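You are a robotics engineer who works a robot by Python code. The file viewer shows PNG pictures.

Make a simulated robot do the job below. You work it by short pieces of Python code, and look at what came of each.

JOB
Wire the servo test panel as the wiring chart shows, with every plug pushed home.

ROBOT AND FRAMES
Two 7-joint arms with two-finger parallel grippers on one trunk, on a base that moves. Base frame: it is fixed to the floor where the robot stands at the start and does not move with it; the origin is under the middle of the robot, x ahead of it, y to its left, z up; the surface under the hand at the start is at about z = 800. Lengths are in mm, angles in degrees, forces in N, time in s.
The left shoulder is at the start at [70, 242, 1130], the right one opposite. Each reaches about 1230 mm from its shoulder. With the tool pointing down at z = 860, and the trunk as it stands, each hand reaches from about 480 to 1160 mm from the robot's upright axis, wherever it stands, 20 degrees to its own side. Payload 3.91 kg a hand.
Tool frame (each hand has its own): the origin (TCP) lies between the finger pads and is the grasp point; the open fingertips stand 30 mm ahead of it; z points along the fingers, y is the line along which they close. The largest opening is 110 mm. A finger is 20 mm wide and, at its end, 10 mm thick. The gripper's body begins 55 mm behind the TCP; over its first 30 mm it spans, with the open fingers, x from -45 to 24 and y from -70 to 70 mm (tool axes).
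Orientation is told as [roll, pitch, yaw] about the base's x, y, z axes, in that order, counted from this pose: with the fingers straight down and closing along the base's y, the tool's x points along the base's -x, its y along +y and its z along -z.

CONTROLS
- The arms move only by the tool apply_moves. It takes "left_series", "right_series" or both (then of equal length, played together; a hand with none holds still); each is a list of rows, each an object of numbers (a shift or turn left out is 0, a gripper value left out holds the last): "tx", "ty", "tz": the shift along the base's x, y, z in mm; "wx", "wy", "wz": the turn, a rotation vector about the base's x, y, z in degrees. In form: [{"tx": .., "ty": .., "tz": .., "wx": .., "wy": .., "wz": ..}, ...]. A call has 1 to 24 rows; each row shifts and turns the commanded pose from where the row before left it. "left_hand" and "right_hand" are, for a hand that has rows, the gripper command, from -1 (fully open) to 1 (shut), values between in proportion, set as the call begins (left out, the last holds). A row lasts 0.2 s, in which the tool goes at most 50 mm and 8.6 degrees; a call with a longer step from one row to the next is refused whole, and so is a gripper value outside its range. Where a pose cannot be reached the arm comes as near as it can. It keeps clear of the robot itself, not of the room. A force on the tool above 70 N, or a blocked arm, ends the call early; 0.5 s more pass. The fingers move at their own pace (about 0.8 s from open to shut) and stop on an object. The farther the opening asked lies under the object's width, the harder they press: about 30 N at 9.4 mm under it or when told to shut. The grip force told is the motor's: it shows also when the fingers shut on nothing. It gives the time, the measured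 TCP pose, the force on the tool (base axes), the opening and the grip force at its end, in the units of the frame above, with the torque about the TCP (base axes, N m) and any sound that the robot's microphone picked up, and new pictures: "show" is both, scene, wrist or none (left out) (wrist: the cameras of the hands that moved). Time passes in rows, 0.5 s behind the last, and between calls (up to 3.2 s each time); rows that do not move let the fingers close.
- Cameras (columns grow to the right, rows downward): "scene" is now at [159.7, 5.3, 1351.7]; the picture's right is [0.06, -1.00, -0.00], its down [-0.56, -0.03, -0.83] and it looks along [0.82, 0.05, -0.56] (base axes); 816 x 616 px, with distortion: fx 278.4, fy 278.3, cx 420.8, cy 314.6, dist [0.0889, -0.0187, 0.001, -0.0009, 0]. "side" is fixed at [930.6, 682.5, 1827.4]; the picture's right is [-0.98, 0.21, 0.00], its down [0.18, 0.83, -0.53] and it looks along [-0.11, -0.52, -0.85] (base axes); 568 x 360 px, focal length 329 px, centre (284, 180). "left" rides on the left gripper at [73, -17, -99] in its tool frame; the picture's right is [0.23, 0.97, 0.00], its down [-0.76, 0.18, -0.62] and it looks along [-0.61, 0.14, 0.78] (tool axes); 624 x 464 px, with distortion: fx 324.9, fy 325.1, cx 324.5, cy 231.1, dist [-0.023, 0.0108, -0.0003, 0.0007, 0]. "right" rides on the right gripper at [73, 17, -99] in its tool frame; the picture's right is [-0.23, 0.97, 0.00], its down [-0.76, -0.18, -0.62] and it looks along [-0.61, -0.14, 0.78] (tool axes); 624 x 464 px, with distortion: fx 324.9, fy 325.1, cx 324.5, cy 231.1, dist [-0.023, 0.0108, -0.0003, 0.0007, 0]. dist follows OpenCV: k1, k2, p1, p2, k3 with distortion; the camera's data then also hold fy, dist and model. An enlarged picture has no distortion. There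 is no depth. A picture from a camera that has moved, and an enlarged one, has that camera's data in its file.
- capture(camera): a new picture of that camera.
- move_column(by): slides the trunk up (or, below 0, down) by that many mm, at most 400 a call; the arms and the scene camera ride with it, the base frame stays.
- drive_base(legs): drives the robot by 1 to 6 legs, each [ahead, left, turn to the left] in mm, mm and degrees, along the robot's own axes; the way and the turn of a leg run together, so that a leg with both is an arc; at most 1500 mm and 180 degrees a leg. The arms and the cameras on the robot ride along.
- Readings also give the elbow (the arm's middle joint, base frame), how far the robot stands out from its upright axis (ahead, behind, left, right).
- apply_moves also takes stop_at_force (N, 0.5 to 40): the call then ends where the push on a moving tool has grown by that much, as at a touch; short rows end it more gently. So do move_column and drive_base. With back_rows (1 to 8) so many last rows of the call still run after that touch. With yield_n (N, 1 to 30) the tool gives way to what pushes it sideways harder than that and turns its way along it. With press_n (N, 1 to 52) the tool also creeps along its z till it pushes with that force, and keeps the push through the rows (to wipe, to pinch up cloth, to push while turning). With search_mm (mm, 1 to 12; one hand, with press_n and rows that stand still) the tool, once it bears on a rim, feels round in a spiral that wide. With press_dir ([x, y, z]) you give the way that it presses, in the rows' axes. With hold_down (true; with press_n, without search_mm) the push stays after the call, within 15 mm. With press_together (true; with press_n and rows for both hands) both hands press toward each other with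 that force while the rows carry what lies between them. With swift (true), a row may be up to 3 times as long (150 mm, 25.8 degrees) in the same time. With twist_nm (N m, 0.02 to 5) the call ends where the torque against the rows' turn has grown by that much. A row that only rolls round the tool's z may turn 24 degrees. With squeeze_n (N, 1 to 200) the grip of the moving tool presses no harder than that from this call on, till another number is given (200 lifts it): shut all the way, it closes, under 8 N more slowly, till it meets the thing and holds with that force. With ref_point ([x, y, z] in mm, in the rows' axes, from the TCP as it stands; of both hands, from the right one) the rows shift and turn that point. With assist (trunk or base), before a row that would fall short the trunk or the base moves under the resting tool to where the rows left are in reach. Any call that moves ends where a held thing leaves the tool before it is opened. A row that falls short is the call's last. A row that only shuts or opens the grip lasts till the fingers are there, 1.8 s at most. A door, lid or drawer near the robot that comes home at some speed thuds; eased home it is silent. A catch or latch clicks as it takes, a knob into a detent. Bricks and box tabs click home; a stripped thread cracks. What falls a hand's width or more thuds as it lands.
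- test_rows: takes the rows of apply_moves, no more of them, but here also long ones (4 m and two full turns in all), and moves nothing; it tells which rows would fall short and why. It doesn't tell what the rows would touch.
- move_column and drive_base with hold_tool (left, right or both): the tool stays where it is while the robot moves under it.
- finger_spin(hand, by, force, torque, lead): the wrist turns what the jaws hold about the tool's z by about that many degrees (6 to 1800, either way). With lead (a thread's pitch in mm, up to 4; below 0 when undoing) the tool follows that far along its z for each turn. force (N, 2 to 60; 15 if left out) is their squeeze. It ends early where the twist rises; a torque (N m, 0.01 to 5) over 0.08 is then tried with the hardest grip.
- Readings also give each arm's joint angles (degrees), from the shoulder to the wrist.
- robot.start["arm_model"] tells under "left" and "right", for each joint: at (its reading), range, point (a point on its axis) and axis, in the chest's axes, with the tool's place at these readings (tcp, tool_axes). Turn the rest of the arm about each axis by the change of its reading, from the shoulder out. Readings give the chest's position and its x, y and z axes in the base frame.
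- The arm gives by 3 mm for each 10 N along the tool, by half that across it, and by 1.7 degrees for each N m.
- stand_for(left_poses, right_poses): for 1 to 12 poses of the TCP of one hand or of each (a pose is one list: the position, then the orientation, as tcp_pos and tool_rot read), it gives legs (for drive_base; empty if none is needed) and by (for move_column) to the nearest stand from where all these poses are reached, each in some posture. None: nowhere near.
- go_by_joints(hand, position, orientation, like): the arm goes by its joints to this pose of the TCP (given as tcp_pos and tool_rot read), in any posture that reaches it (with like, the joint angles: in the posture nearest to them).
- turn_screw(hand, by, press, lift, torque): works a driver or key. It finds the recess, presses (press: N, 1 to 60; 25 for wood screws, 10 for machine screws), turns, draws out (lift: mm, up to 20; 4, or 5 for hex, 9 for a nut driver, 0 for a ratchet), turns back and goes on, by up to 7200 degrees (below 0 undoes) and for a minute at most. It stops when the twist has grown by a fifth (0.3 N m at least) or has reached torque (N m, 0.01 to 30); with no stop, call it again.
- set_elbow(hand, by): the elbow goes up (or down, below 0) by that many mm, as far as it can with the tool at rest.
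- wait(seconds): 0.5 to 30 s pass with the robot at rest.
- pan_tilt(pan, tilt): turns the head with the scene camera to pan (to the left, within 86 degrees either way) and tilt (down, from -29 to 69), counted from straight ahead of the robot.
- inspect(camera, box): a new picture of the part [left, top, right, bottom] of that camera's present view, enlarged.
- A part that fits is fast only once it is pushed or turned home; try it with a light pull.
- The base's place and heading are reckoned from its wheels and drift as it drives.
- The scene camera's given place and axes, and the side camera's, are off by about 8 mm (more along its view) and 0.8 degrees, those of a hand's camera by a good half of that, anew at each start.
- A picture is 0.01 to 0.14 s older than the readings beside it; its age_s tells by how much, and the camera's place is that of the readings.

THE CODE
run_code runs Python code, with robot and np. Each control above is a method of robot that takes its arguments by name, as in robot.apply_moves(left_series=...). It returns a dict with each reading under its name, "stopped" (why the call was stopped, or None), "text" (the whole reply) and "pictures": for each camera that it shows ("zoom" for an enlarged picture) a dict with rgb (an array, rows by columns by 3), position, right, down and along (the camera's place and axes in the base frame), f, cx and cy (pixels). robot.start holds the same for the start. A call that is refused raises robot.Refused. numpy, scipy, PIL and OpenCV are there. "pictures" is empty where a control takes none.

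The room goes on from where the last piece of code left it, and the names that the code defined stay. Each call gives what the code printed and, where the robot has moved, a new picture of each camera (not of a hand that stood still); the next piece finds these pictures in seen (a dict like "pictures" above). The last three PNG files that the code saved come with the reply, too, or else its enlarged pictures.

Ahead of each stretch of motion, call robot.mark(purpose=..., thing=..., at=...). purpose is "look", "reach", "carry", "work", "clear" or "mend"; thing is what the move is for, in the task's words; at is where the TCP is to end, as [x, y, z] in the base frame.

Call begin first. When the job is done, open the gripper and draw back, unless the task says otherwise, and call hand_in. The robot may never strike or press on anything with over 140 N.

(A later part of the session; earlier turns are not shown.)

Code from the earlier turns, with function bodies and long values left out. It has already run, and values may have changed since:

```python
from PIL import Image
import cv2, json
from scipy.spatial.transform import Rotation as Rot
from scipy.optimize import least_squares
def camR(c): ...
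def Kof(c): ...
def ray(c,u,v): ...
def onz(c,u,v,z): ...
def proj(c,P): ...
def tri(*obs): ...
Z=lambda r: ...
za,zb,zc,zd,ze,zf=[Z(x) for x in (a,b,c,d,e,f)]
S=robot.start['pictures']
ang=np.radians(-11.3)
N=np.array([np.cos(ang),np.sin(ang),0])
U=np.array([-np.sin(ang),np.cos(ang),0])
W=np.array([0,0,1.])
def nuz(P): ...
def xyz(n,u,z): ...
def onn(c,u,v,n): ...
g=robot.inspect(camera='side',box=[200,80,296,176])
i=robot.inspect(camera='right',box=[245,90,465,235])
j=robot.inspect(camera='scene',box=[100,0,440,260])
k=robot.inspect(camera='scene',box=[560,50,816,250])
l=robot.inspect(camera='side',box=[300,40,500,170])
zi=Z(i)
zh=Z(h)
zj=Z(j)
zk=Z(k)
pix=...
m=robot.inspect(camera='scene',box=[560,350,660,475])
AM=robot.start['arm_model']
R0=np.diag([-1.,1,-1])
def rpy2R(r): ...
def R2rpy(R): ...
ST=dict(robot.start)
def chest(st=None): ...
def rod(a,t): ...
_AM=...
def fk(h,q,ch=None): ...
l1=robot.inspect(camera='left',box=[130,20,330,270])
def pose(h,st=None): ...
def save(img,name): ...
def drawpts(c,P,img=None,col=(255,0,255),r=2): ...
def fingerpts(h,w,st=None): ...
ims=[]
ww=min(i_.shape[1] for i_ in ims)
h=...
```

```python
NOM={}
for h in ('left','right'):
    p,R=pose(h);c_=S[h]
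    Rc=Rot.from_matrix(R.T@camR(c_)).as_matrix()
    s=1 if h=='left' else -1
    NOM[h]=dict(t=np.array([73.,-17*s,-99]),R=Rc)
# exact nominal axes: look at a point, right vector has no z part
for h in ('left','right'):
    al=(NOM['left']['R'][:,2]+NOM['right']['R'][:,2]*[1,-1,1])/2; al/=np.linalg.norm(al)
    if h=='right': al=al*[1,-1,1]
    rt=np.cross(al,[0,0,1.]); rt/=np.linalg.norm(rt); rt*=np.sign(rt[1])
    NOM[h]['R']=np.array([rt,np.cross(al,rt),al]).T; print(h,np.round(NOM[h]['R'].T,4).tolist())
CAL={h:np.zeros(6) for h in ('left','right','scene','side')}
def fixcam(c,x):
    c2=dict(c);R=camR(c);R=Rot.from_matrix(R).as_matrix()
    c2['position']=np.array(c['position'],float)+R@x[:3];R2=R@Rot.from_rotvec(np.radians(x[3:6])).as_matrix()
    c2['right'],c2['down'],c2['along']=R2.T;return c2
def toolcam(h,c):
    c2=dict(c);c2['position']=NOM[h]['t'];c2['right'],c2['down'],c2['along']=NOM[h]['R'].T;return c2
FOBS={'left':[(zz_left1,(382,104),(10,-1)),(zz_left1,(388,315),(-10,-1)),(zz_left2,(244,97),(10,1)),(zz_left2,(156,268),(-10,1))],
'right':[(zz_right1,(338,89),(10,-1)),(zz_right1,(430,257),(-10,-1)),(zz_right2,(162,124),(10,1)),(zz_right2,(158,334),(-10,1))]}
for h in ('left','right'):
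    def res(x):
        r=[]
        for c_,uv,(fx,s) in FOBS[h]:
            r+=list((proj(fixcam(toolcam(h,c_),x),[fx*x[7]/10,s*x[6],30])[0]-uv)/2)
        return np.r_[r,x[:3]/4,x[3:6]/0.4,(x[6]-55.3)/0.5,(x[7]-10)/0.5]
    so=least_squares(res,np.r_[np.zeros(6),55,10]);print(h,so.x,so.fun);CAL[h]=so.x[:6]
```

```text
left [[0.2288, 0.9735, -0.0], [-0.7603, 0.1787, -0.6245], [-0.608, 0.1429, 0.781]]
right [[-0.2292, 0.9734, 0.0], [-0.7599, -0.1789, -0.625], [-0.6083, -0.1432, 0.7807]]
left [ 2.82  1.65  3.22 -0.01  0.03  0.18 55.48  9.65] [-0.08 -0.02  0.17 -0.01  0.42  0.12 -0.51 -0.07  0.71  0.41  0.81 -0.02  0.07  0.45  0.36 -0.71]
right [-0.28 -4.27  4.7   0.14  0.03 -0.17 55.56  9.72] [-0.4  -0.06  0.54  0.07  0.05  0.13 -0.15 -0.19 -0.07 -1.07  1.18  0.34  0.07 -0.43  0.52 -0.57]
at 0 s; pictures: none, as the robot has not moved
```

```python
ZT=803.
def dirv(psi): return N*np.cos(np.radians(psi))+U*np.sin(np.radians(psi))
def toolR(psi,th=30,roll=0):
    d=dirv(psi);t=np.radians(th);z=d*np.sin(t)-W*np.cos(t);x=-(d*np.cos(t)+W*np.sin(t))
    return rod(d,np.radians(roll))@np.array([x,np.cross(z,x),z]).T
OFF=np.array([11.5,-1,-8.])
def ik(h,p,R,q0,ch,elb=None,it=60):
    m=_AM[h];q=np.array(q0,float)
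    for k_ in range(it):
        pp,RR,pts,axs=fk(h,q,ch);pp=pp+OFF
        e=np.r_[(p-pp)/300,Rot.from_matrix(R@RR.T).as_rotvec()]
        J=np.vstack([np.cross(axs,pp-OFF-pts).T/300,axs.T])
        Jp=J.T@np.linalg.inv(J@J.T+1e-4*np.eye(6));dq=Jp@e;ee=0
        if elb is not None:
            Je=np.array([np.cross(axs[i_],pts[3]-pts[i_])[2] if i_<3 else 0 for i_ in range(7)])
            nv=np.linalg.svd(J)[2][-1];g=Je@nv;ee=elb-pts[3][2]-Je@dq
            dq=dq+nv*np.clip(ee*g/(g*g+400),-.2,.2)
        s=np.abs(dq).max();dq*=min(1,.35/max(s,1e-9));q+=np.degrees(dq)
        if s<1e-4:break
    pp,RR,pts,axs=fk(h,q,ch)
    err=np.linalg.norm(pp+OFF-p)+np.degrees(Rot.from_matrix(R@RR.T).magnitude())
    return q,err,pts
def wrap(q): return (np.array(q)+180)%360-180
def flip(q): q=np.array(q,float);q[4]+=180;q[5]*=-1;q[6]+=180;return wrap(q)
def jm(h,q): rg=_AM[h]['rg'];return np.minimum(q-rg[:,0],rg[:,1]-q).min()
def boxd(P,lo,hi):
    d=np.maximum(np.maximum(lo-P,P-hi),0);return np.linalg.norm(d,axis=1)
CH=dict(n=580.,u=240.)
def chartd(P):
    a=np.array([CH['n'],ZT]);b=np.array([CH['n']+150,1072.]);Q=P[:,[0,2]]
    t=np.clip((Q-a)@(b-a)/((b-a)@(b-a)),0,1);d=np.linalg.norm(Q-a-t[:,None]*(b-a),axis=1)
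    du=np.maximum(np.maximum(CH['u']-P[:,1],P[:,1]-CH['u']-418),0)
    g=boxd(P,np.array([CH['n']+60,CH['u']+70,ZT]),np.array([CH['n']+130,CH['u']+350,ZT+110]))
    return np.minimum(np.hypot(d,du),g)
NU=np.array([N,U,W])
def handpts(h,p,R):
    s=-1 if h=='left' else 1
    L=[[x,y,z,0] for x in (-45,-10,24) for y in (-70,-35,0,35,70) for z in (-55,-85,-112)]+[[84,s*20,-112,30],[0,0,-135,45],[0,0,-190,62]]
    L=np.array(L,float);return L[:,:3]@R.T+p,L[:,3]
def clear(h,p,R,pts=None,detail=False):
    P,r=handpts(h,p,R);nm=['hand']*(len(r)-3)+['cam','neck','ball']
    if pts is not None:
        pts=pts+OFF/2
        for a_,b_,rr,k_ in ((pts[3],pts[5],62,'fore'),(pts[1],pts[3],75,'upper')):
            t=np.linspace(0,1,14)[:,None];P=np.vstack([P,a_+t*(b_-a_)]);r=np.r_[r,[rr]*14];nm+=[k_]*14
    Q=P@NU.T
    D={'chart':chartd(Q),'panel':np.minimum(boxd(Q,np.array([921,-290,0]),np.array([938,363,1065])),boxd(Q,np.array([884,-280,835]),np.array([925,355,1055]))),'wall':1112-Q[:,0],'table':boxd(Q,np.array([445,-310,760]),np.array([1090,2000,ZT]))}
    out={k_:(round(float((v-r).min())),nm[int((v-r).argmin())]) for k_,v in D.items()}
    return out if detail else min((v[0],k_,v[1]) for k_,v in out.items())
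def grip_tcp(C,psi,th=30,ahead=14.5,up=26.):
    return np.array(C,float)-dirv(psi)*ahead+W*up
def chshift(dz,dn=0,du=0):
    cp,cR=chest();return cp+xyz(dn,du,dz),cR
def survey(h,p,R,ch,elbs):
    out=[]
    for el in elbs:
        q,err,pts=ik(h,p,R,ST[h+'_joint angles'],ch,el);q=wrap(q)
        if err>1 or abs(pts[3][2]-el)>15: continue
        out.append((el,q.round(),round(jm(h,q)),round(jm(h,flip(q))),clear(h,p,R,pts)))
    return out
CH=dict(n=460.,u=262.)
tg=[('y1b','right',808,96,810,90),('y2a','right',770,-43,810,-90),('y3a','right',577,52,810,225),('ra','right',532,238,810,100),('ba','right',690,0,810,-50),('WOUT','right',872,-238,858,0),('ELIN','right',872,186,858,0),('MAIN','right',872,327,970,0),('BIN','right',872,315,858,0),
('y2a','left',770,-43,810,-90),('y4a','left',984,443,810,-50),('y5b','left',836,433,810,-95),('g2a','left',835,675,810,0),('BIN','left',872,315,858,0),('SHIN','left',872,58,858,0),('BUS','left',872,114,970,0),('PAD','left',872,-80,970,0)]
for dz in (250,):
  ch=chshift(dz,100)
  for nm,h,n1,u1,z1,ps in tg:
    print(nm,h,dz)
    for o_ in survey(h,grip_tcp(xyz(n1,u1,z1),ps),toolR(ps),ch,np.array([1050,1150,1250])+dz*.6): print('   ',o_)
```

```text
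y1b right 250
    (np.float64(1200.0), array([  66.,   40., -100.,  101., -105.,   40.,  163.]), 9, 43, (6, 'panel', 'hand'))
    (np.float64(1300.0), array([  82.,   35., -123.,  101.,  -98.,   26.,  168.]), 4, 24, (6, 'panel', 'hand'))
    (np.float64(1400.0), array([  95.,   24., -144.,  101.,  -88.,    9.,  171.]), 1, 3, (6, 'panel', 'hand'))
y2a right 250
    (np.float64(1200.0), array([  69.,   32., -104.,  101., -116.,   99.,   -3.]), 16, -5, (44, 'panel', 'hand'))
    (np.float64(1300.0), array([  83.,   27., -124.,  101., -105.,   85.,    2.]), 23, -6, (44, 'panel', 'hand'))
    (np.float64(1400.0), array([  95.,   16., -143.,  101.,  -92.,   69.,    4.]), 4, -4, (44, 'panel', 'hand'))
y3a right 250
    (np.float64(1200.0), array([  70.,   25., -111.,  109.,  -93.,   87.,   53.]), 28, 28, (58, 'table', 'cam'))
    (np.float64(1300.0), array([  83.,   19., -127.,  109.,  -83.,   72.,   52.]), 20, 20, (58, 'table', 'cam'))
    (np.float64(1400.0), array([  95.,    7., -143.,  109.,  -70.,   55.,   48.]), 4, 4, (58, 'table', 'cam'))
ra right 250
    (np.float64(1200.0), array([  71.,   22., -117.,  117., -136.,   42., -156.]), 16, 27, (30, 'chart', 'hand'))
    (np.float64(1300.0), array([  84.,   13., -131.,  117., -144.,   31., -136.]), 16, 16, (30, 'chart', 'hand'))
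    (np.float64(1400.0), array([  95.,    1., -145.,  117., -166.,   23.,  -99.]), -2, 2, (30, 'chart', 'hand'))
ba right 250
    (np.float64(1200.0), array([  70.,   30., -113.,  115., -134.,   97.,  -23.]), 18, 15, (58, 'table', 'cam'))
    (np.float64(1300.0), array([  83.,   22., -129.,  115., -125.,   85.,  -13.]), 18, 5, (58, 'table', 'cam'))
    (np.float64(1400.0), array([  95.,   10., -145.,  115., -116.,   70.,   -4.]), 2, -4, (58, 'table', 'cam'))
WOUT right 250
    (np.float64(1200.0), array([  45.,   64.,  -74.,  114., -148.,   64., -107.]), 16, 30, (15, 'panel', 'hand'))
    (np.float64(1300.0), array([  75.,   64., -111.,  114., -146.,   56.,  -93.]), 18, 30, (15, 'panel', 'hand'))
    (np.float64(1400.0), array([  98.,   55., -141.,  114., -148.,   47.,  -77.]), 6, 6, (15, 'panel', 'hand'))
ELIN right 250
    (np.float64(1200.0), array([  70.,   22., -101.,   97., -142.,   77.,  -82.]), 22, 38, (15, 'panel', 'hand'))
    (np.float64(1300.0), array([  83.,   18., -118.,   97., -134.,   68.,  -71.]), 29, 29, (15, 'panel', 'hand'))
    (np.float64(1400.0), array([  95.,    9., -134.,   97., -126.,   56.,  -60.]), 13, 13, (15, 'panel', 'hand'))
MAIN right 250
    (np.float64(1200.0), array([  70.,    9.,  -89.,   89., -139.,   89.,  -88.]), 25, 26, (19, 'panel', 'hand'))
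    (np.float64(1300.0), array([  82.,    8., -104.,   89., -128.,   79.,  -79.]), 31, 31, (19, 'panel', 'hand'))
    (np.float64(1400.0), array([  94.,    3., -118.,   89., -117.,   68.,  -72.]), 26, 26, (19, 'panel', 'hand'))
BIN right 250
    (np.float64(1200.0), array([  71.,    8., -101.,   83., -138.,   77.,  -81.]), 26, 31, (15, 'panel', 'hand'))
    (np.float64(1300.0), array([  83.,    4., -118.,   83., -127.,   67.,  -72.]), 27, 27, (15, 'panel', 'hand'))
    (np.float64(1400.0), array([  95.,   -5., -135.,   83., -115.,   54.,  -62.]), 12, 12, (15, 'panel', 'hand'))
y2a left 250
    (np.float64(1200.0), array([  71.,   19., -107.,   94.,  -97.,   41.,  152.]), 20, 40, (2, 'chart', 'fore'))
    (np.float64(1300.0), array([  83.,   13., -124.,   94.,  -84.,   27.,  152.]), 20, 23, (44, 'panel', 'hand'))
    (np.float64(1400.0), array([  95.,    3., -142.,   94.,  -50.,   11.,  132.]), 5, 5, (44, 'panel', 'hand'))
y4a left 250
    (np.float64(1200.0), array([ 66.,  39., -90.,  67., -80.,  44., 136.]), 36, 57, (-7, 'chart', 'fore'))
    (np.float64(1300.0), array([  82.,   35., -122.,   67.,  -50.,   31.,  126.]), 25, 25, (37, 'panel', 'hand'))
    (np.float64(1400.0), array([  96.,   20., -161.,   67.,   21.,   25.,   81.]), -14, -14, (37, 'panel', 'hand'))
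y5b left 250
    (np.float64(1200.0), array([ 63.,  47., -88.,  78., -73.,  63.,  94.]), 52, 52, (-28, 'chart', 'fore'))
    (np.float64(1300.0), array([  81.,   44., -119.,   78.,  -51.,   50.,   86.]), 28, 28, (23, 'chart', 'fore'))
    (np.float64(1400.0), array([  96.,   32., -151.,   78.,  -14.,   40.,   64.]), -4, -4, (58, 'table', 'cam'))
g2a left 250
    (np.float64(1200.0), array([  50.,   61.,  -74.,   85., -118.,   40., -161.]), 11, 59, (-44, 'chart', 'fore'))
    (np.float64(1300.0), array([  77.,   60., -114.,   85., -112.,   27., -150.]), 22, 33, (-41, 'chart', 'fore'))
    (np.float64(1400.0), array([  98.,   49., -150.,   85., -115.,   10., -128.]), -3, -3, (-17, 'chart', 'fore'))
BIN left 250
    (np.float64(1200.0), array([  64.,   43.,  -92.,  102., -140.,   58., -118.]), 24, 42, (-21, 'chart', 'fore'))
    (np.float64(1300.0), array([  81.,   40., -115.,  102., -138.,   49., -105.]), 26, 32, (15, 'panel', 'hand'))
    (np.float64(1400.0), array([  95.,   32., -136.,  102., -138.,   39.,  -89.]), 11, 11, (15, 'panel', 'hand'))
SHIN left 250
    (np.float64(1200.0), array([  70.,   21., -102.,   99., -143.,   68.,  -98.]), 21, 44, (13, 'chart', 'fore'))
    (np.float64(1300.0), array([  83.,   16., -118.,   99., -137.,   59.,  -87.]), 27, 29, (15, 'panel', 'hand'))
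    (np.float64(1400.0), array([  95.,    8., -134.,   99., -133.,   48.,  -73.]), 13, 13, (15, 'panel', 'hand'))
BUS left 250
    (np.float64(1200.0), array([  68.,   28.,  -88.,  107., -139.,   77., -109.]), 25, 37, (19, 'panel', 'hand'))
    (np.float64(1300.0), array([  82.,   27., -104.,  107., -133.,   68.,  -99.]), 31, 37, (19, 'panel', 'hand'))
    (np.float64(1400.0), array([  94.,   23., -119.,  107., -129.,   58.,  -90.]), 28, 28, (19, 'panel', 'hand'))
PAD left 250
    (np.float64(1200.0), array([  70.,    9.,  -92.,   97., -139.,   82., -100.]), 25, 32, (19, 'panel', 'hand'))
    (np.float64(1300.0), array([  82.,    7., -105.,   97., -131.,   73.,  -90.]), 30, 30, (19, 'panel', 'hand'))
    (np.float64(1400.0), array([  94.,    3., -118.,   97., -124.,   62.,  -82.]), 26, 26, (19, 'panel', 'hand'))
at 0 s; pictures: none, as the robot has not moved
```

```python
def chstand(n,u,dz,hd=-11.3):
    cp,cR=chest(robot.start);Rz=rod(W,np.radians(hd));return Rz@cp+xyz(n,u,dz),Rz@cR
CH=dict(n=455.,u=268.)
tg=[('y1b','right',808,96,810,90),('y2a','right',770,-43,810,-90),('y3b','right',516,56,810,220),('WOUT','right',872,-238,858,0),('ELIN','right',872,186,858,0),('MAIN','right',872,327,970,0),('SW','right',872,-243,970,0),
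('y4a','left',984,443,810,-50),('y5b','left',836,433,810,-95),('g2a','left',835,675,810,0),('g2b','left',835,715,810,0),('BIN','left',872,315,858,0),('SHIN','left',872,58,858,0),('PAD','left',872,-80,970,0)]
for stand in ((120,120,320),(140,200,320)):
  ch=chstand(*stand);print(stand)
  for nm,h,n1,u1,z1,ps in tg:
    print(nm,h,[(int(o_[0]),o_[1][4:].tolist(),o_[3],o_[4]) for o_ in survey(h,grip_tcp(xyz(n1,u1,z1),ps),toolR(ps),ch,np.array([1250,1340,1420]))])
```

```text
(120, 120, 320)
y1b right [(1250, [-97.0, 36.0, 146.0], 41, (6, 'panel', 'hand')), (1340, [-85.0, 22.0, 147.0], 20, (6, 'panel', 'hand')), (1420, [-52.0, 8.0, 125.0], 2, (6, 'panel', 'hand'))]
y2a right [(1250, [-122.0, 92.0, -11.0], 3, (44, 'panel', 'hand')), (1340, [-111.0, 80.0, -4.0], -4, (44, 'panel', 'hand')), (1420, [-100.0, 65.0, 0.0], -8, (44, 'panel', 'hand'))]
y3b right [(1250, [-100.0, 80.0, 54.0], 25, (58, 'table', 'cam')), (1340, [-91.0, 64.0, 56.0], 10, (58, 'table', 'cam')), (1420, [-80.0, 48.0, 54.0], -3, (58, 'table', 'cam'))]
WOUT right [(1250, [-147.0, 52.0, -116.0], 40, (15, 'panel', 'hand')), (1340, [-148.0, 45.0, -101.0], 34, (15, 'panel', 'hand')), (1420, [-151.0, 38.0, -84.0], 10, (15, 'panel', 'hand'))]
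ELIN right [(1250, [-147.0, 69.0, -84.0], 40, (15, 'panel', 'hand')), (1340, [-140.0, 61.0, -72.0], 24, (15, 'panel', 'hand')), (1420, [-136.0, 52.0, -61.0], 10, (15, 'panel', 'hand'))]
MAIN right [(1250, [-142.0, 82.0, -89.0], 31, (19, 'panel', 'hand')), (1340, [-134.0, 74.0, -80.0], 29, (19, 'panel', 'hand')), (1420, [-126.0, 65.0, -72.0], 25, (19, 'panel', 'hand'))]
SW right [(1250, [-140.0, 63.0, -125.0], 32, (19, 'panel', 'hand')), (1340, [-139.0, 55.0, -115.0], 32, (19, 'panel', 'hand')), (1420, [-139.0, 48.0, -104.0], 27, (19, 'panel', 'hand'))]
y4a left [(1250, [-93.0, 34.0, 154.0], 56, (37, 'panel', 'hand')), (1340, [-73.0, 20.0, 150.0], 26, (37, 'panel', 'hand')), (1420, [-8.0, 9.0, 102.0], -8, (37, 'panel', 'hand'))]
y5b left [(1250, [-78.0, 50.0, 104.0], 56, (11, 'chart', 'fore')), (1340, [-59.0, 37.0, 97.0], 28, (58, 'table', 'cam')), (1420, [-27.0, 27.0, 76.0], 1, (58, 'table', 'cam'))]
g2a left [(1250, [-138.0, 38.0, -137.0], 48, (-24, 'chart', 'fore')), (1340, [-143.0, 29.0, -117.0], 40, (-12, 'chart', 'fore')), (1420, [-158.0, 21.0, -86.0], 2, (7, 'chart', 'fore'))]
g2b left [(1250, [-133.0, 36.0, -144.0], 51, (2, 'chart', 'fore')), (1340, [-137.0, 26.0, -125.0], 43, (10, 'chart', 'fore')), (1420, [-155.0, 18.0, -91.0], 2, (21, 'chart', 'fore'))]
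BIN left [(1250, [-151.0, 61.0, -99.0], 38, (15, 'panel', 'hand')), (1340, [-149.0, 54.0, -86.0], 27, (15, 'panel', 'hand')), (1420, [-149.0, 47.0, -71.0], 9, (15, 'panel', 'hand'))]
SHIN left [(1250, [-147.0, 69.0, -84.0], 40, (15, 'panel', 'hand')), (1340, [-141.0, 61.0, -72.0], 24, (15, 'panel', 'hand')), (1420, [-136.0, 52.0, -61.0], 10, (15, 'panel', 'hand'))]
PAD left [(1250, [-142.0, 82.0, -89.0], 32, (19, 'panel', 'hand')), (1340, [-134.0, 74.0, -80.0], 29, (19, 'panel', 'hand')), (1420, [-127.0, 65.0, -72.0], 25, (19, 'panel', 'hand'))]
(140, 200, 320)
y1b right [(1250, [-96.0, 38.0, 139.0], 44, (6, 'panel', 'hand')), (1340, [-85.0, 23.0, 140.0], 21, (6, 'panel', 'hand')), (1420, [-54.0, 9.0, 121.0], 2, (6, 'panel', 'hand'))]
y2a right [(1250, [-127.0, 92.0, -14.0], 6, (44, 'panel', 'hand')), (1340, [-117.0, 80.0, -6.0], -2, (44, 'panel', 'hand')), (1420, [-107.0, 66.0, -0.0], -8, (44, 'panel', 'hand'))]
y3b right [(1250, [-105.0, 81.0, 52.0], 26, (58, 'table', 'cam')), (1340, [-97.0, 65.0, 55.0], 8, (58, 'table', 'cam')), (1420, [-88.0, 47.0, 56.0], -6, (58, 'table', 'cam'))]
WOUT right [(1250, [-144.0, 49.0, -125.0], 40, (15, 'panel', 'hand')), (1340, [-146.0, 41.0, -110.0], 40, (15, 'panel', 'hand')), (1420, [-151.0, 34.0, -91.0], 10, (15, 'panel', 'hand'))]
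ELIN right [(1250, [-150.0, 68.0, -85.0], 40, (15, 'panel', 'hand')), (1340, [-145.0, 61.0, -73.0], 24, (15, 'panel', 'hand')), (1420, [-142.0, 53.0, -60.0], 10, (15, 'panel', 'hand'))]
MAIN right [(1250, [-144.0, 82.0, -88.0], 33, (19, 'panel', 'hand')), (1340, [-137.0, 75.0, -79.0], 37, (19, 'panel', 'hand')), (1420, [-131.0, 67.0, -71.0], 27, (19, 'panel', 'hand'))]
SW right [(1250, [-137.0, 60.0, -134.0], 32, (19, 'panel', 'hand')), (1340, [-136.0, 52.0, -124.0], 32, (19, 'panel', 'hand')), (1420, [-137.0, 44.0, -113.0], 28, (19, 'panel', 'hand'))]
y4a left [(1250, [-103.0, 33.0, 169.0], 52, (37, 'panel', 'hand')), (1340, [-93.0, 19.0, 174.0], 25, (37, 'panel', 'hand')), (1420, [-56.0, 4.0, 154.0], 0, (37, 'panel', 'hand'))]
y5b left [(1250, [-83.0, 46.0, 114.0], 51, (29, 'chart', 'fore')), (1340, [-66.0, 32.0, 108.0], 25, (58, 'table', 'cam')), (1420, [-33.0, 21.0, 87.0], 2, (58, 'table', 'cam'))]
g2a left [(1250, [-148.0, 43.0, -124.0], 42, (-5, 'chart', 'fore')), (1340, [-153.0, 35.0, -103.0], 34, (6, 'chart', 'fore')), (1420, [-164.0, 29.0, -77.0], 1, (22, 'chart', 'fore'))]
g2b left [(1250, [-144.0, 40.0, -130.0], 44, (22, 'chart', 'fore')), (1340, [-149.0, 32.0, -109.0], 38, (29, 'chart', 'fore')), (1420, [-163.0, 26.0, -81.0], 1, (38, 'chart', 'fore'))]
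BIN left [(1250, [-152.0, 65.0, -92.0], 38, (15, 'panel', 'hand')), (1340, [-149.0, 58.0, -78.0], 25, (15, 'panel', 'hand')), (1420, [-148.0, 51.0, -64.0], 9, (15, 'panel', 'hand'))]
SHIN left [(1250, [-145.0, 71.0, -80.0], 35, (15, 'panel', 'hand')), (1340, [-137.0, 63.0, -69.0], 23, (15, 'panel', 'hand')), (1420, [-132.0, 54.0, -58.0], 10, (15, 'panel', 'hand'))]
PAD left [(1250, [-141.0, 83.0, -87.0], 24, (19, 'panel', 'hand')), (1340, [-131.0, 75.0, -78.0], 21, (19, 'panel', 'hand')), (1420, [-123.0, 66.0, -71.0], 17, (19, 'panel', 'hand'))]
at 0 s; pictures: none, as the robot has not moved
```

```python
LOG=[]
def upd(r,show=False):
    global ST
    ST={**ST,**{k:v for k,v in r.items() if k!='pictures'}};LOG.append({k:v for k,v in r.items() if k!='pictures'})
    if show: print(r['text'])
    elif r.get('stopped'): print('STOPPED',r['stopped'])
    return r
robot.mark(purpose='reach',thing='wiring chart',at=xyz(725,450,1060).tolist())
t_=xyz(130,160,0)
hd=np.radians(-11.3)/2
leg=[t_[0]*np.cos(hd)+t_[1]*np.sin(hd),-t_[0]*np.sin(hd)+t_[1]*np.cos(hd),-11.2]
r=upd(robot.drive_base(legs=[leg]),True)
r=upd(robot.move_column(by=300,hold_tool='both'),True)
```

```text
t: 2.7
left_tcp_pos: [792.8, 229.6, 1198.1]
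left_tool_rot: [0.1, 0.1, -11.1]
left_ft_force: [0.0, 0.0, 0.1]
left_ft_torque: [0.01, -0.03, 0.01]
left_width: 110.0
left_finger_force: 0.0
left_joint angles: [93.5, 50.3, -61.6, 120.1, -71.6, 115.2, -105.5]
left_elbow: [712.9, 673.3, 1172.9]
right_tcp_pos: [840.5, -382.4, 1164.7]
right_tool_rot: [0.0, 0.1, -11.2]
right_ft_force: [0.0, -0.6, -0.6]
right_ft_torque: [-0.01, -0.01, -0.01]
right_width: 110.2
right_finger_force: 0.0
right_joint angles: [89.6, 54.3, -63.7, 98.4, -86.5, 115.4, -135.3]
right_elbow: [436.9, -594.9, 1146.4]
trunk travel left (down, up): [-575.0, 365.0]
robot x, y, heading: [159.9, 132.2, -11.2]
stands out: [836.0, 270.0, 729.0, 758.0]
chest position: [169.5, 132.2, 1128.9]
chest axes: [[0.9809, -0.1943, -0.0092], [0.1943, 0.9809, 0.0006], [0.0089, -0.0023, 1.0]]
head pan, tilt: [3.6, 33.7]
t: 7.7
left_tcp_pos: [793.8, 227.7, 1197.9]
left_tool_rot: [0.1, 0.1, -11.1]
left_ft_force: [0.5, 0.5, -0.2]
left_ft_torque: [0.01, -0.03, -0.01]
left_width: 110.0
left_finger_force: 0.0
left_joint angles: [72.3, 56.0, -73.7, 128.1, -97.3, 97.0, -109.8]
left_elbow: [672.0, 720.7, 1336.0]
right_tcp_pos: [841.4, -381.6, 1164.4]
right_tool_rot: [0.0, 0.1, -11.2]
right_ft_force: [-0.4, 0.6, 0.3]
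right_ft_torque: [-0.02, 0.02, 0.0]
right_width: 110.2
right_finger_force: 0.0
right_joint angles: [70.7, 58.6, -71.8, 103.6, -99.6, 93.5, -136.9]
right_elbow: [387.1, -611.4, 1333.9]
trunk travel left (down, up): [-875.0, 65.0]
robot x, y, heading: [159.8, 132.2, -11.2]
stands out: [827.0, 270.0, 756.0, 778.0]
chest position: [172.3, 130.2, 1426.2]
chest axes: [[0.9809, -0.1943, -0.0088], [0.1944, 0.9809, 0.0006], [0.0085, -0.0023, 1.0]]
head pan, tilt: [3.6, 33.7]
at 8 s; pictures: scene, right, left, side
```

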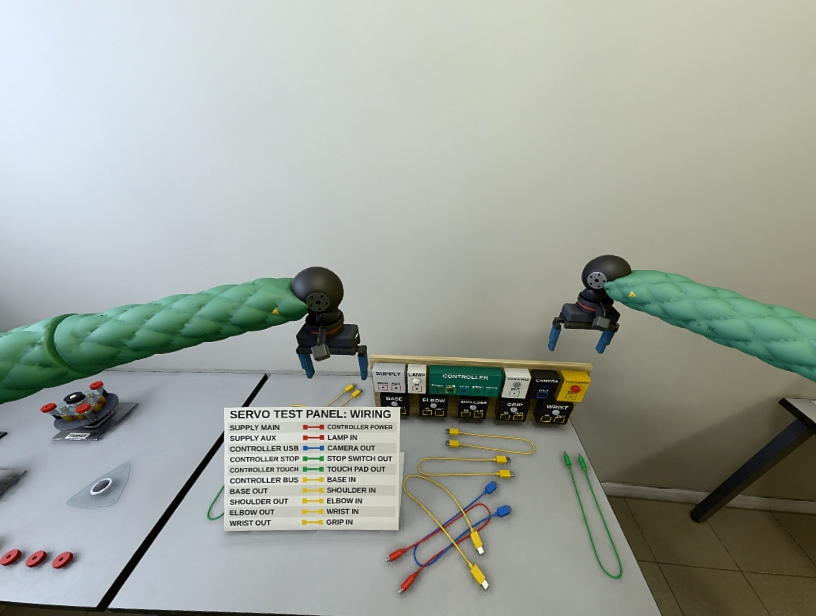

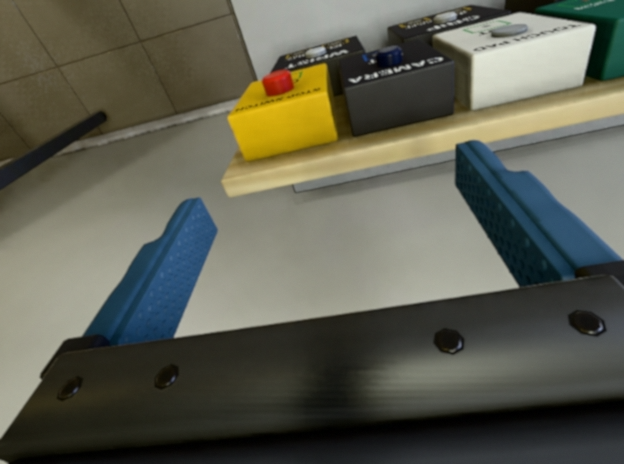

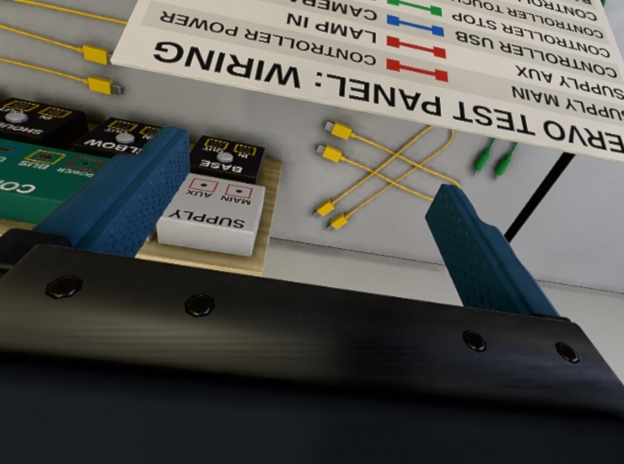

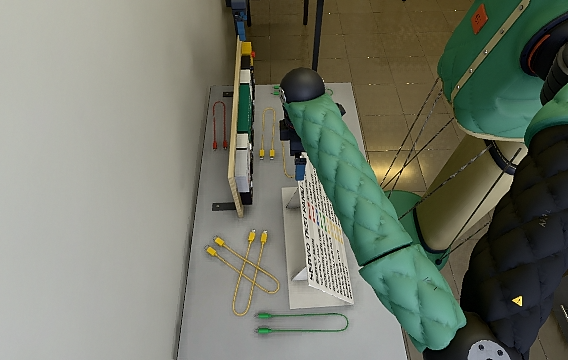

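```python
def zoom(cam,box): return Z(robot.inspect(camera=cam,box=[float(x) for x in box]))
def fx(cam,c): return fixcam(c,CAL[cam])
S1=dict(seen)
s1a=zoom('scene',[362,345,488,440]); s1b=zoom('scene',[478,345,604,440]); s1c=zoom('scene',[205,385,425,545])
l1a=zoom('left',[80,40,300,260]); r1a=zoom('right',[210,10,500,215]); l1b=zoom('left',[300,90,624,260])
save(np.hstack([s1a['rgb'][:600],s1b['rgb'][:600]]),'a.png'); save(s1c['rgb'],'b.png')
def tile(ims,cols=2):
    H=max(i_.shape[0] for i_ in ims);Wd=max(i_.shape[1] for i_ in ims);rows=-(-len(ims)//cols)
    o=np.zeros((H*rows,Wd*cols,3),np.uint8)
    for k_,i_ in enumerate(ims): o[k_//cols*H:k_//cols*H+i_.shape[0],k_%cols*Wd:k_%cols*Wd+i_.shape[1]]=i_
    print('tile cell',Wd,H);return o
save(tile([l1a['rgb'],r1a['rgb'],l1b['rgb']]),'c.png')
```

```text
tile cell 624 458
at 8 s; pictures: a.png, b.png, c.png
```

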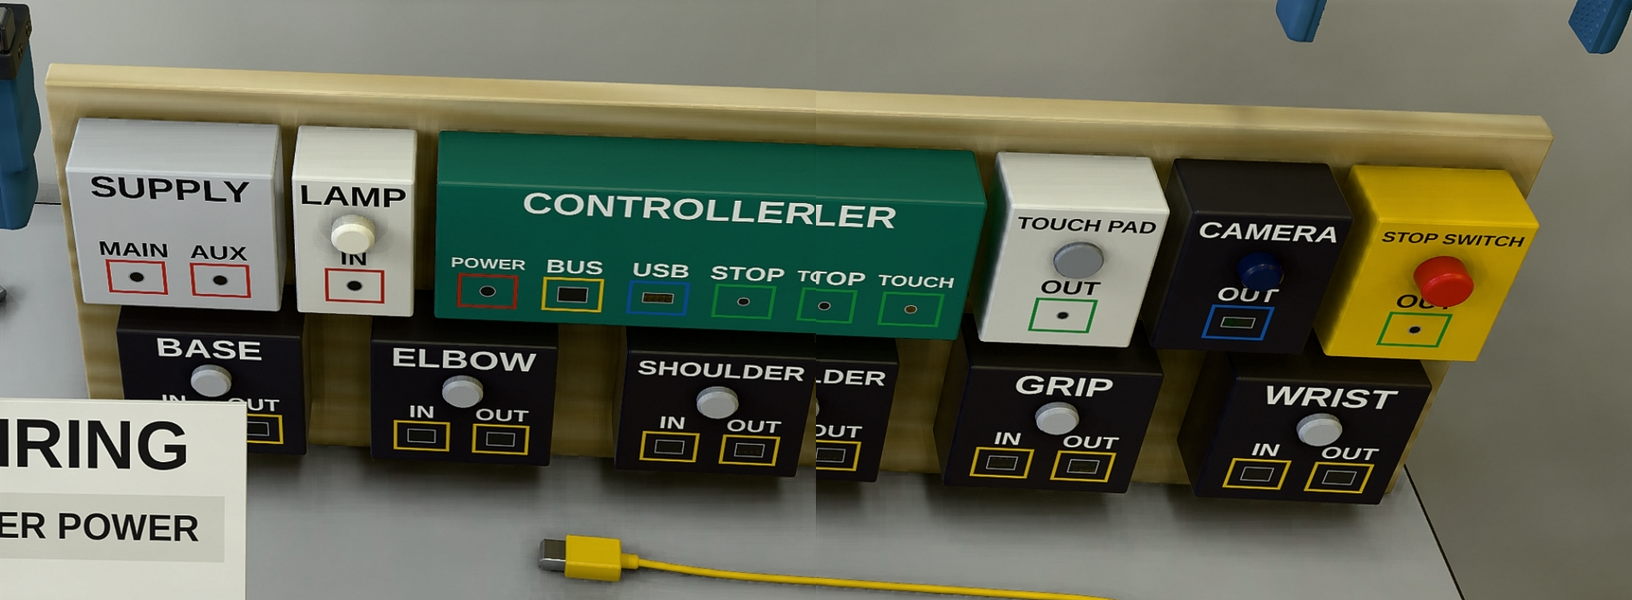

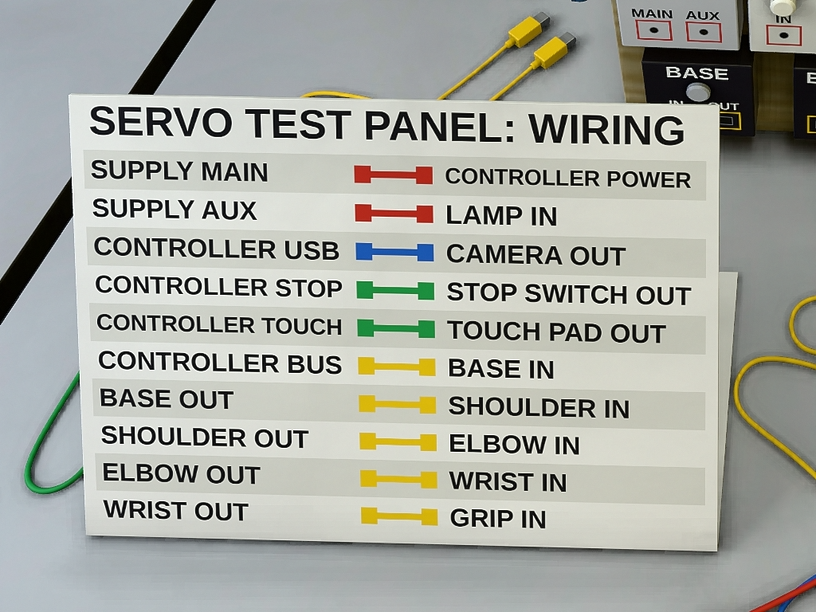

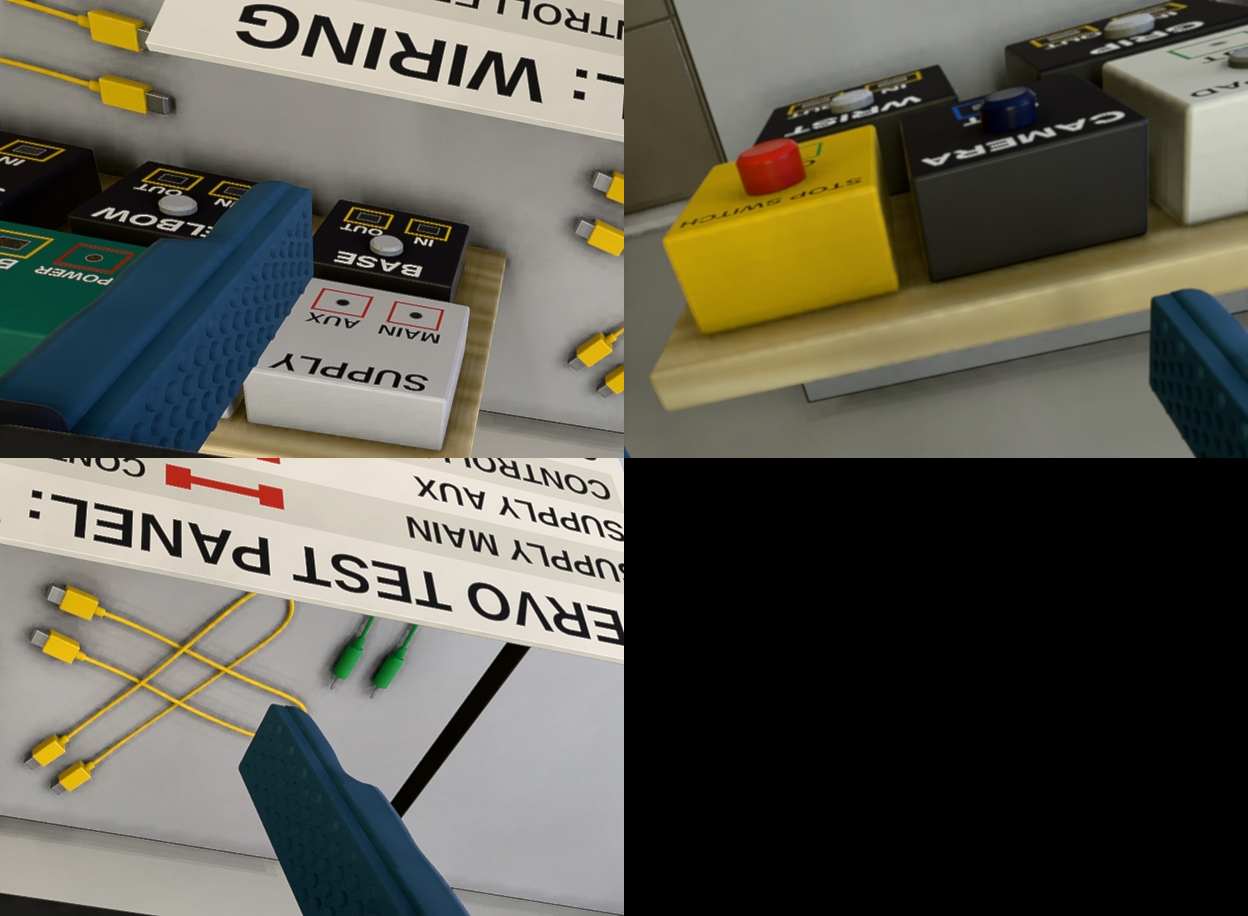

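```python
zl1=Z(l1)
UP=['MAIN','AUX','LAMP','POWER','BUS','USB','STOP','TOUCH','PAD','CAM','SW']
LO=['BASE_IN','BASE_OUT','ELBOW_IN','ELBOW_OUT','SH_IN','SH_OUT','GRIP_IN','GRIP_OUT','WRIST_IN','WRIST_OUT']
OBS=[]  # (cam, pic, epoch, name, u, v, sigma)
def add(cam,c,ep,d,s=1.):
    for k_,v in d.items(): OBS.append((cam,c,ep,k_,v[0],v[1],s))
add('scene',zb,0,{k_:v[1:] for k_,v in pix.items() if v[0] is zb and k_!='BASE_IN'})
add('scene',zc,0,{k_.replace('TOUCH2','TOUCH'):v[1:] for k_,v in pix.items() if v[0] is zc})
add('right',zi,0,dict(WRIST_OUT=(180,91),WRIST_IN=(272,88),GRIP_OUT=(471,80),GRIP_IN=(564,76),CAM=(391,190),SW=(152,199)))
add('scene',s1a,1,dict(MAIN=(136.5,277),AUX=(220,280),LAMP=(354,286),POWER=(487,291),BUS=(572.5,295),USB=(658,298),STOP=(743,301.5),ELBOW_IN=(421.5,435.5),ELBOW_OUT=(500.5,439),SH_IN=(669.5,446),SH_OUT=(749.5,450)))
add('scene',s1b,1,dict(STOP=(8,306),TOUCH=(94,309.5),PAD=(246.5,315.5),CAM=(423,322.5),SW=(598.5,330),GRIP_IN=(186,463),GRIP_OUT=(265.5,466.5),WRIST_IN=(441,474),WRIST_OUT=(522,478)))
add('left',l1a,1,dict(MAIN=(415.5,315),AUX=(343,302),POWER=(94,257.5),BUS=(12,243),BASE_IN=(428,230),BASE_OUT=(369,218),ELBOW_OUT=(172,180),SH_IN=(36,151),cTR=(150,38),y1a=(126,95),y1b=(115,29)))
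add('right',r1a,1,dict(GRIP_OUT=(439,38),WRIST_IN=(272,80),pTR=(27,377)),1.5)
add('scene',s1c,1,dict(cTL=(69,96),cTR=(719,106),cBL=(86,535),cBR=(717,550),y4a=(553,53),y4b=(525,31)),1.5)
add('scene',za,0,dict(cTL=(105,51),cTR=(694,106),cBL=(83,478),cBR=(648,577)),1.5)
add('left',zl1,0,dict(cBR=(333,36),cTR=(173,421),y1b=(99,229)),1.5)
add('side',zf,2,dict(cTL=(354,197),cBL=(467,246),y4a=(133,90),y4b=(112,115),g2a=(243,275),g2b=(243,312),y5a=(215,78),y5b=(245,81)),1.5)
add('side',ze,2,dict(cTR=(306,178),y1a=(227,206),y1b=(252,206),y2a=(275,139),y2b=(299,138),ba=(324,158),bb=(354,148),y3a=(398,182),y3b=(437,182),ra=(436,281),rb=(462,262),g1a=(265,58),g1b=(265,43)),1.5)
add('scene',zd,0,dict(y1a=(412,64),y1b=(403,96),y2a=(600,165),y2b=(603,206),ba=(528,238),bb=(562,309),y3a=(419,367),y3b=(395,460),ra=(76,356),rb=(102,434)),1.5)
add('scene',Z(m),0,dict(g1a=(296,98),g1b=(380,116)),2)
add('scene',s1a,1,dict(y1a=(593,558)),2)
add('scene',s1b,1,dict(pTR=(737,137)),2); add('scene',zc,0,dict(pTR=(760,97)),2)
add('left',l1b,1,dict(y5b=(80,143),y5a=(61,188),y4a=(48,292),y4b=(75,317),g2a=(347,203),g2b=(388,213)),1.5)
free=sorted({o_[3] for o_ in OBS}-set(UP)-set(LO))
u0=dict(MAIN=327,**{k_:nuz(onn(v[0],v[1],v[2],888))[1] for k_,v in pix.items()})
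f0={k_:tri(*[(o_[1],o_[4],o_[5]) for o_ in OBS if o_[3]==k_])[0] for k_ in free}
cams=['scene','side','left','right']
def unpack(x):
    cal={c_:x[6*i_:6*i_+6] for i_,c_ in enumerate(cams)};od=x[24:27];n0,yaw,zu,zl_,zt=x[27:32]
    a_=ang+np.radians(yaw);Nn=np.array([np.cos(a_),np.sin(a_),0]);Un=np.array([-np.sin(a_),np.cos(a_),0])
    P={k_:Nn*n0+Un*x[32+i_]+W*(zu if k_ in UP else zl_) for i_,k_ in enumerate(UP+LO)}
    P.update({k_:x[53+3*i_:56+3*i_] for i_,k_ in enumerate(free)});return cal,od,P,zt
def pinh(c,P):
    q=(P-c['position'])@camR(c);return np.array([c['cx'],c['cy']])+c['f']*q[:2]/q[2]
def res(x):
    cal,od,P,zt=unpack(x);r=[];cache={}
    for cam,c_,ep,nm,u,v,s in OBS:
        if id(c_) not in cache: cache[id(c_)]=fixcam(c_,cal[cam])
        X=P[nm]
        if ep==0: X=rod(W,np.radians(od[2]))@X+[od[0],od[1],0]
        r+=list((pinh(cache[id(c_)],X)-(u,v))/s)
    for h in ('left','right'):
        for c_,uv,(fx_,s) in FOBS[h]: r+=list((pinh(fixcam(toolcam(h,c_),cal[h]),np.array([fx_*.97,s*55.5,30]))-uv)/2)
    for c_ in cams:
        k_=1 if c_ in('scene','side') else .55
        r+=list(cal[c_][:3]/(8*k_))+list(cal[c_][3:]/(.7*k_))
    r+=[od[0]/3,od[1]/3,od[2]/.3]
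    for k_ in free:
        if k_[0] in 'ybrg': r.append((P[k_][2]-zt-6.5)/1)
        if k_ in('cBL','cBR'): r.append((P[k_][2]-zt-3)/1.5)
    for a_,b_ in [('MAIN','AUX'),('POWER','BUS'),('BUS','USB'),('USB','STOP'),('STOP','TOUCH')]+[(LO[i_],LO[i_+1]) for i_ in range(0,10,2)]:
        r.append((np.linalg.norm(P[a_]-P[b_])-x[-1])/.1)
    return np.array(r)
x0=np.r_[np.zeros(12),CAL['left'],CAL['right'],0,0,0,886,0,970,858,803,[u0[k_] for k_ in UP+LO],np.concatenate([f0[k_] for k_ in free]),40]
so=least_squares(res,x0,loss='soft_l1');cal,od,P,zt=unpack(so.x)
print(cal,od,so.x[27:32],so.x[-1],np.sqrt(np.mean(so.fun**2)))
for k_ in P: print(k_,nuz(P[k_]))
print([(o_[0],o_[2],o_[3],so.fun[2*i_:2*i_+2].round(1).tolist()) for i_,o_ in enumerate(OBS) if np.abs(so.fun[2*i_:2*i_+2]).max()>2])
```

```text
{'scene': array([ 5.38,  7.96, 10.28,  0.16, -0.02, -0.03]), 'side': array([ 9.12,  7.63, -2.48,  0.06, -0.36,  0.31]), 'left': array([0.62, 3.06, 3.47, 0.57, 0.77, 0.43]), 'right': array([-1.14, -3.07,  4.94,  0.61,  0.32, -0.19])} [-0.99 -2.87  0.07] [880.62   0.68 966.7  856.91 799.7 ] 39.94751074139096 0.5791098729463586
MAIN [876.94 317.62 966.7 ]
AUX [877.41 277.67 966.7 ]
LAMP [878.16 213.84 966.7 ]
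POWER [878.9  150.71 966.7 ]
BUS [879.37 110.77 966.7 ]
USB [879.84  70.82 966.7 ]
STOP [880.32  30.87 966.7 ]
TOUCH [880.79  -9.07 966.7 ]
PAD [881.61 -79.22 966.7 ]
CAM [ 882.56 -159.1   966.7 ]
SW [ 883.5  -239.36  966.7 ]
BASE_IN [877.08 305.41 856.91]
BASE_OUT [877.55 265.46 856.91]
ELBOW_IN [878.55 180.6  856.91]
ELBOW_OUT [879.02 140.65 856.91]
SH_IN [880.02  55.82 856.91]
SH_OUT [880.49  15.87 856.91]
GRIP_IN [881.5  -69.17 856.91]
GRIP_OUT [ 881.97 -109.1   856.91]
WRIST_IN [ 882.97 -194.1   856.91]
WRIST_OUT [ 883.44 -234.04  856.91]
ba [692.06  -1.86 806.2 ]
bb [641.12 -24.39 805.91]
cBL [567.13 654.85 802.7 ]
cBR [585.02 236.58 803.04]
cTL [ 716.24  661.5  1061.76]
cTR [ 734.1   243.75 1061.78]
g1a [ 786.91 -235.75  806.34]
g1b [ 784.8  -275.35  806.06]
g2a [834.6  680.76 805.97]
g2b [834.72 720.81 806.06]
pTR [ 921.39 -288.71 1054.49]
ra [537.97 236.24 806.06]
rb [495.44 204.48 806.11]
y1a [849.32  91.97 806.1 ]
y1b [808.56  92.73 806.42]
y2a [770.89 -44.19 806.25]
y2b [731.99 -46.44 806.29]
y3a [578.88  50.29 806.39]
y3b [518.89  54.13 806.65]
y4a [982.07 448.46 805.96]
y4b [1006.42  482.11  805.98]
y5a [875.96 435.1  806.35]
y5b [835.3  440.51 806.32]
[('left', 1, 'SH_IN', [-4.8, 0.1]), ('right', 1, 'WRIST_IN', [-2.2, 2.1])]
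at 8 s; pictures: none, as the robot has not moved
```

```python
CAL.update({k_:v.copy() for k_,v in cal.items()})
ang=ang+np.radians(so.x[28]);N=np.array([np.cos(ang),np.sin(ang),0]); U=np.array([-np.sin(ang),np.cos(ang),0]);NU=np.array([N,U,W])
ZT=800.;PT=P;SOCK={k_:P[k_].copy() for k_ in UP+LO};NF=880.6
for k_ in P: print(k_,nuz(P[k_]).round(1),end='; ')
CHART0={k_:P[k_].copy() for k_ in ('cTL','cTR','cBL','cBR')};CHD=np.zeros(3)
def chartd(Q):
    Pw=Q@NU;o=CHART0['cBR']+CHD;e1=CHART0['cBL']-CHART0['cBR'];e1[2]=0;e1/=np.linalg.norm(e1);e0=np.cross(e1,W)
    L=(Pw-o)@np.array([e0,e1,W]).T;b=np.array([150,261.]);q=L[:,[0,2]]
    t=np.clip(q@b/(b@b),0,1);d=np.linalg.norm(q-t[:,None]*b,axis=1);du=np.maximum(np.maximum(-L[:,1],L[:,1]-419),0)
    return np.minimum(np.hypot(d,du),boxd(L,np.array([60,70,0]),np.array([140,350,110])))
def clear(h,p,R,pts=None,detail=False,skip=()):
    P_,r=handpts(h,p,R);nm=['hand']*(len(r)-3)+['cam','neck','ball']
    F=np.array([[x,y,z] for x in(-10,10) for y in(-20,20) for z in(30,-10)],float)@R.T+p
    if pts is not None:
        pts=pts+OFF/2
        for a_,b_,rr,k_ in ((pts[3],pts[5],62,'fore'),(pts[1],pts[3],75,'upper')):
            t=np.linspace(0,1,14)[:,None];P_=np.vstack([P_,a_+t*(b_-a_)]);r=np.r_[r,[rr]*14];nm+=[k_]*14
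    Q=P_@NU.T
    D={'chart':chartd(Q),'panel':np.minimum(boxd(Q,np.array([918,-301,0]),np.array([934,352,1057])),boxd(Q,np.array([NF-2,-290,830]),np.array([920,340,1046]))),'wall':1108-Q[:,0],'table':boxd(Q,np.array([445,-325,760]),np.array([1090,2000,ZT]))}
    out={k_:(round(float((v-r).min())),nm[int((v-r).argmin())]) for k_,v in D.items() if k_ not in skip}
    return out if detail else min((v[0],k_,v[1]) for k_,v in out.items())
def path(p0,R0_,wps,v=42.,w=7.5,smooth=0.6,ease=True):
    ps=[np.array(p0,float)]+[np.array(a_,float) for a_,_ in wps];Rs=[R0_]+[b_ for _,b_ in wps]
    DP=[];DR=[];h_=0.02
    for i_ in range(len(wps)):
        dp=ps[i_+1]-ps[i_];rv=Rot.from_matrix(Rs[i_+1]@Rs[i_].T).as_rotvec()
        L=max(np.linalg.norm(dp)/v,np.degrees(np.linalg.norm(rv))/w,h_);k_=int(np.ceil(L/h_))
        DP+=[dp/k_]*k_;DR+=[rv/k_]*k_
    PP=ps[0]+np.vstack([np.zeros(3),np.cumsum(DP,0)]);RR=[Rot.from_matrix(R0_)]
    for rv in DR: RR.append(Rot.from_rotvec(rv)*RR[-1])
    Qs=np.array([r_.as_quat() for r_ in RR])
    for i_ in range(1,len(Qs)):
        if Qs[i_]@Qs[i_-1]<0: Qs[i_]*=-1
    k_=int(smooth/h_)
    if k_>0:
        X=np.hstack([PP,Qs]);X=np.vstack([X[:1]]*(2*k_)+[X]+[X[-1:]]*(2*k_));ker=np.ones(2*k_+1)/(2*k_+1)
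        X=np.array([np.convolve(X[:,j_],ker,'valid') for j_ in range(7)]).T;PP=X[:,:3];Qs=X[:,3:]
    n=max(1,int(np.ceil((len(PP)-1)*h_)));idx=np.linspace(0,len(PP)-1,n+1).round().astype(int)
    return [(PP[i_],Rot.from_quat(Qs[i_]).as_matrix()) for i_ in idx]
def torows(pp):
    rows=[]
    for (p0,Ra),(p1,Rb) in zip(pp[:-1],pp[1:]):
        d_=p1-p0;rv=Rot.from_matrix(Rb@Ra.T).as_rotvec(degrees=True)
        rows.append(dict(zip(('tx','ty','tz','wx','wy','wz'),[round(float(x),3) for x in np.r_[d_,rv]])))
    return rows
def sim(h,pp,skip=(),q0=None,ch=None,elb=None):
    q=np.array(ST[h+'_joint angles'] if q0 is None else q0,float);ch=ch or chest();worst=(999,);mj=999
    for p,R in pp[1:]:
        q,err,pts=ik(h,p,R,q,ch,elb);c_=clear(h,p,R,pts,skip=skip);worst=min(worst,c_);mj=min(mj,jm(h,q))
    return dict(q=q.round(),elbow=nuz(pts[3]).round(),clear=worst,jm=round(mj),err=round(err,1))
def wcmd(w): return float(np.clip(1-2*w/110.,-1,1))
def st(h):
    p,R=pose(h);print(h,'t',ST['t'],'tcp nuz',nuz(p),'rpy',ST[h+'_tool_rot'],'w',ST[h+'_width'],'gf',ST[h+'_finger_force'],'F nuz',nuz(ST[h+'_ft_force']),'T',ST[h+'_ft_torque'],'q',np.round(ST[h+'_joint angles']),'elb',nuz(ST[h+'_elbow']).round())
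def go(h,wps,width=None,dry=False,v=42.,w=7.5,smooth=0.6,skip=(),pre=0,post=0,start=None,**kw):
    p0,Ra=start or pose(h);pp=path(p0,Ra,wps,v,w,smooth);rows=[{}]*pre+torows(pp)+[{}]*post
    if dry:
        print(len(rows),'rows',sim(h,pp,skip),'|',robot.test_rows(**{h+'_series':rows[:24]})['text']);return pp
    nchunk=-(-len(rows)//24);sz=-(-len(rows)//nchunk)
    for i_ in range(0,len(rows),sz):
        a_={h+'_series':rows[i_:i_+sz],**kw}
        if width is not None and i_==0: a_[h+'_hand']=wcmd(width)
        r=upd(robot.apply_moves(**a_))
        if r['stopped']: print(r['text']);break
    st(h);return r
cT=(P['cTL']+P['cTR'])/2;cB=(P['cBL']+P['cBR'])/2;cs=(cB-cT)/np.linalg.norm(cB-cT);cu=P['cTL']-P['cTR'];cu[2]=0;cu/=np.linalg.norm(cu);cs-=cu*(cs@cu)
Rch=np.array([-cu,np.cross(cs,-cu),cs]).T;cT=cT+1.5*Rch[:,1]*np.sign(Rch[:,1]@N)
print('\n',nuz(cT),nuz(cs),R2rpy(Rch))
_=go('left',[(cT-75*cs,Rch),(cT+12*cs,Rch),(cT+12*cs+xyz(-128,30,0),Rch)],dry=True)
```

```text
MAIN [880.6 307.3 966.7]; AUX [880.6 267.3 966.7]; LAMP [880.6 203.5 966.7]; POWER [880.6 140.3 966.7]; BUS [880.6 100.4 966.7]; USB [880.6  60.4 966.7]; STOP [880.6  20.5 966.7]; TOUCH [880.6 -19.4 966.7]; PAD [880.6 -89.6 966.7]; CAM [ 880.6 -169.5  966.7]; SW [ 880.6 -249.8  966.7]; BASE_IN [880.6 295.  856.9]; BASE_OUT [880.6 255.1 856.9]; ELBOW_IN [880.6 170.2 856.9]; ELBOW_OUT [880.6 130.3 856.9]; SH_IN [880.6  45.4 856.9]; SH_OUT [880.6   5.5 856.9]; GRIP_IN [880.6 -79.6 856.9]; GRIP_OUT [ 880.6 -119.5  856.9]; WRIST_IN [ 880.6 -204.5  856.9]; WRIST_OUT [ 880.6 -244.4  856.9]; ba [692.  -10.  806.2]; bb [640.8 -31.9 805.9]; cBL [574.8 648.1 802.7]; cBR [587.8 229.7 803. ]; cTL [ 724.   653.  1061.8]; cTR [ 736.9  235.1 1061.8]; g1a [ 784.1 -245.   806.3]; g1b [ 781.5 -284.6  806.1]; g2a [842.6 670.9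 806. ]; g2b [843.2 710.9 806.1]; pTR [ 917.9 -299.5 1054.5]; ra [540.7 229.9 806.1]; rb [497.8 198.6 806.1]; y1a [850.3  82.  806.1]; y1b [809.6  83.2 806.4]; y2a [770.3 -53.3 806.3]; y2b [731.4 -55.1 806.3]; y3a [579.4  43.5 806.4]; y3b [519.5  48.  806.7]; y4a [987.3 436.9 806. ]; y4b [1012.   470.2  806. ]; y5a [881.  424.7 806.3]; y5b [840.4 430.6 806.3]; 
 [ 731.75  444.09 1061.02] [-0.5  -0.02 -0.87] [29.96  0.   81.15]
20 rows {'q': array([ 59.,  68., -81., 128., -85.,  95., -28.]), 'elbow': array([ 414.,  890., 1312.]), 'clear': (9, 'chart', 'hand'), 'jm': 8, 'err': np.float64(0.0)} | every row is in reach
at 8 s; pictures: scene, side
```

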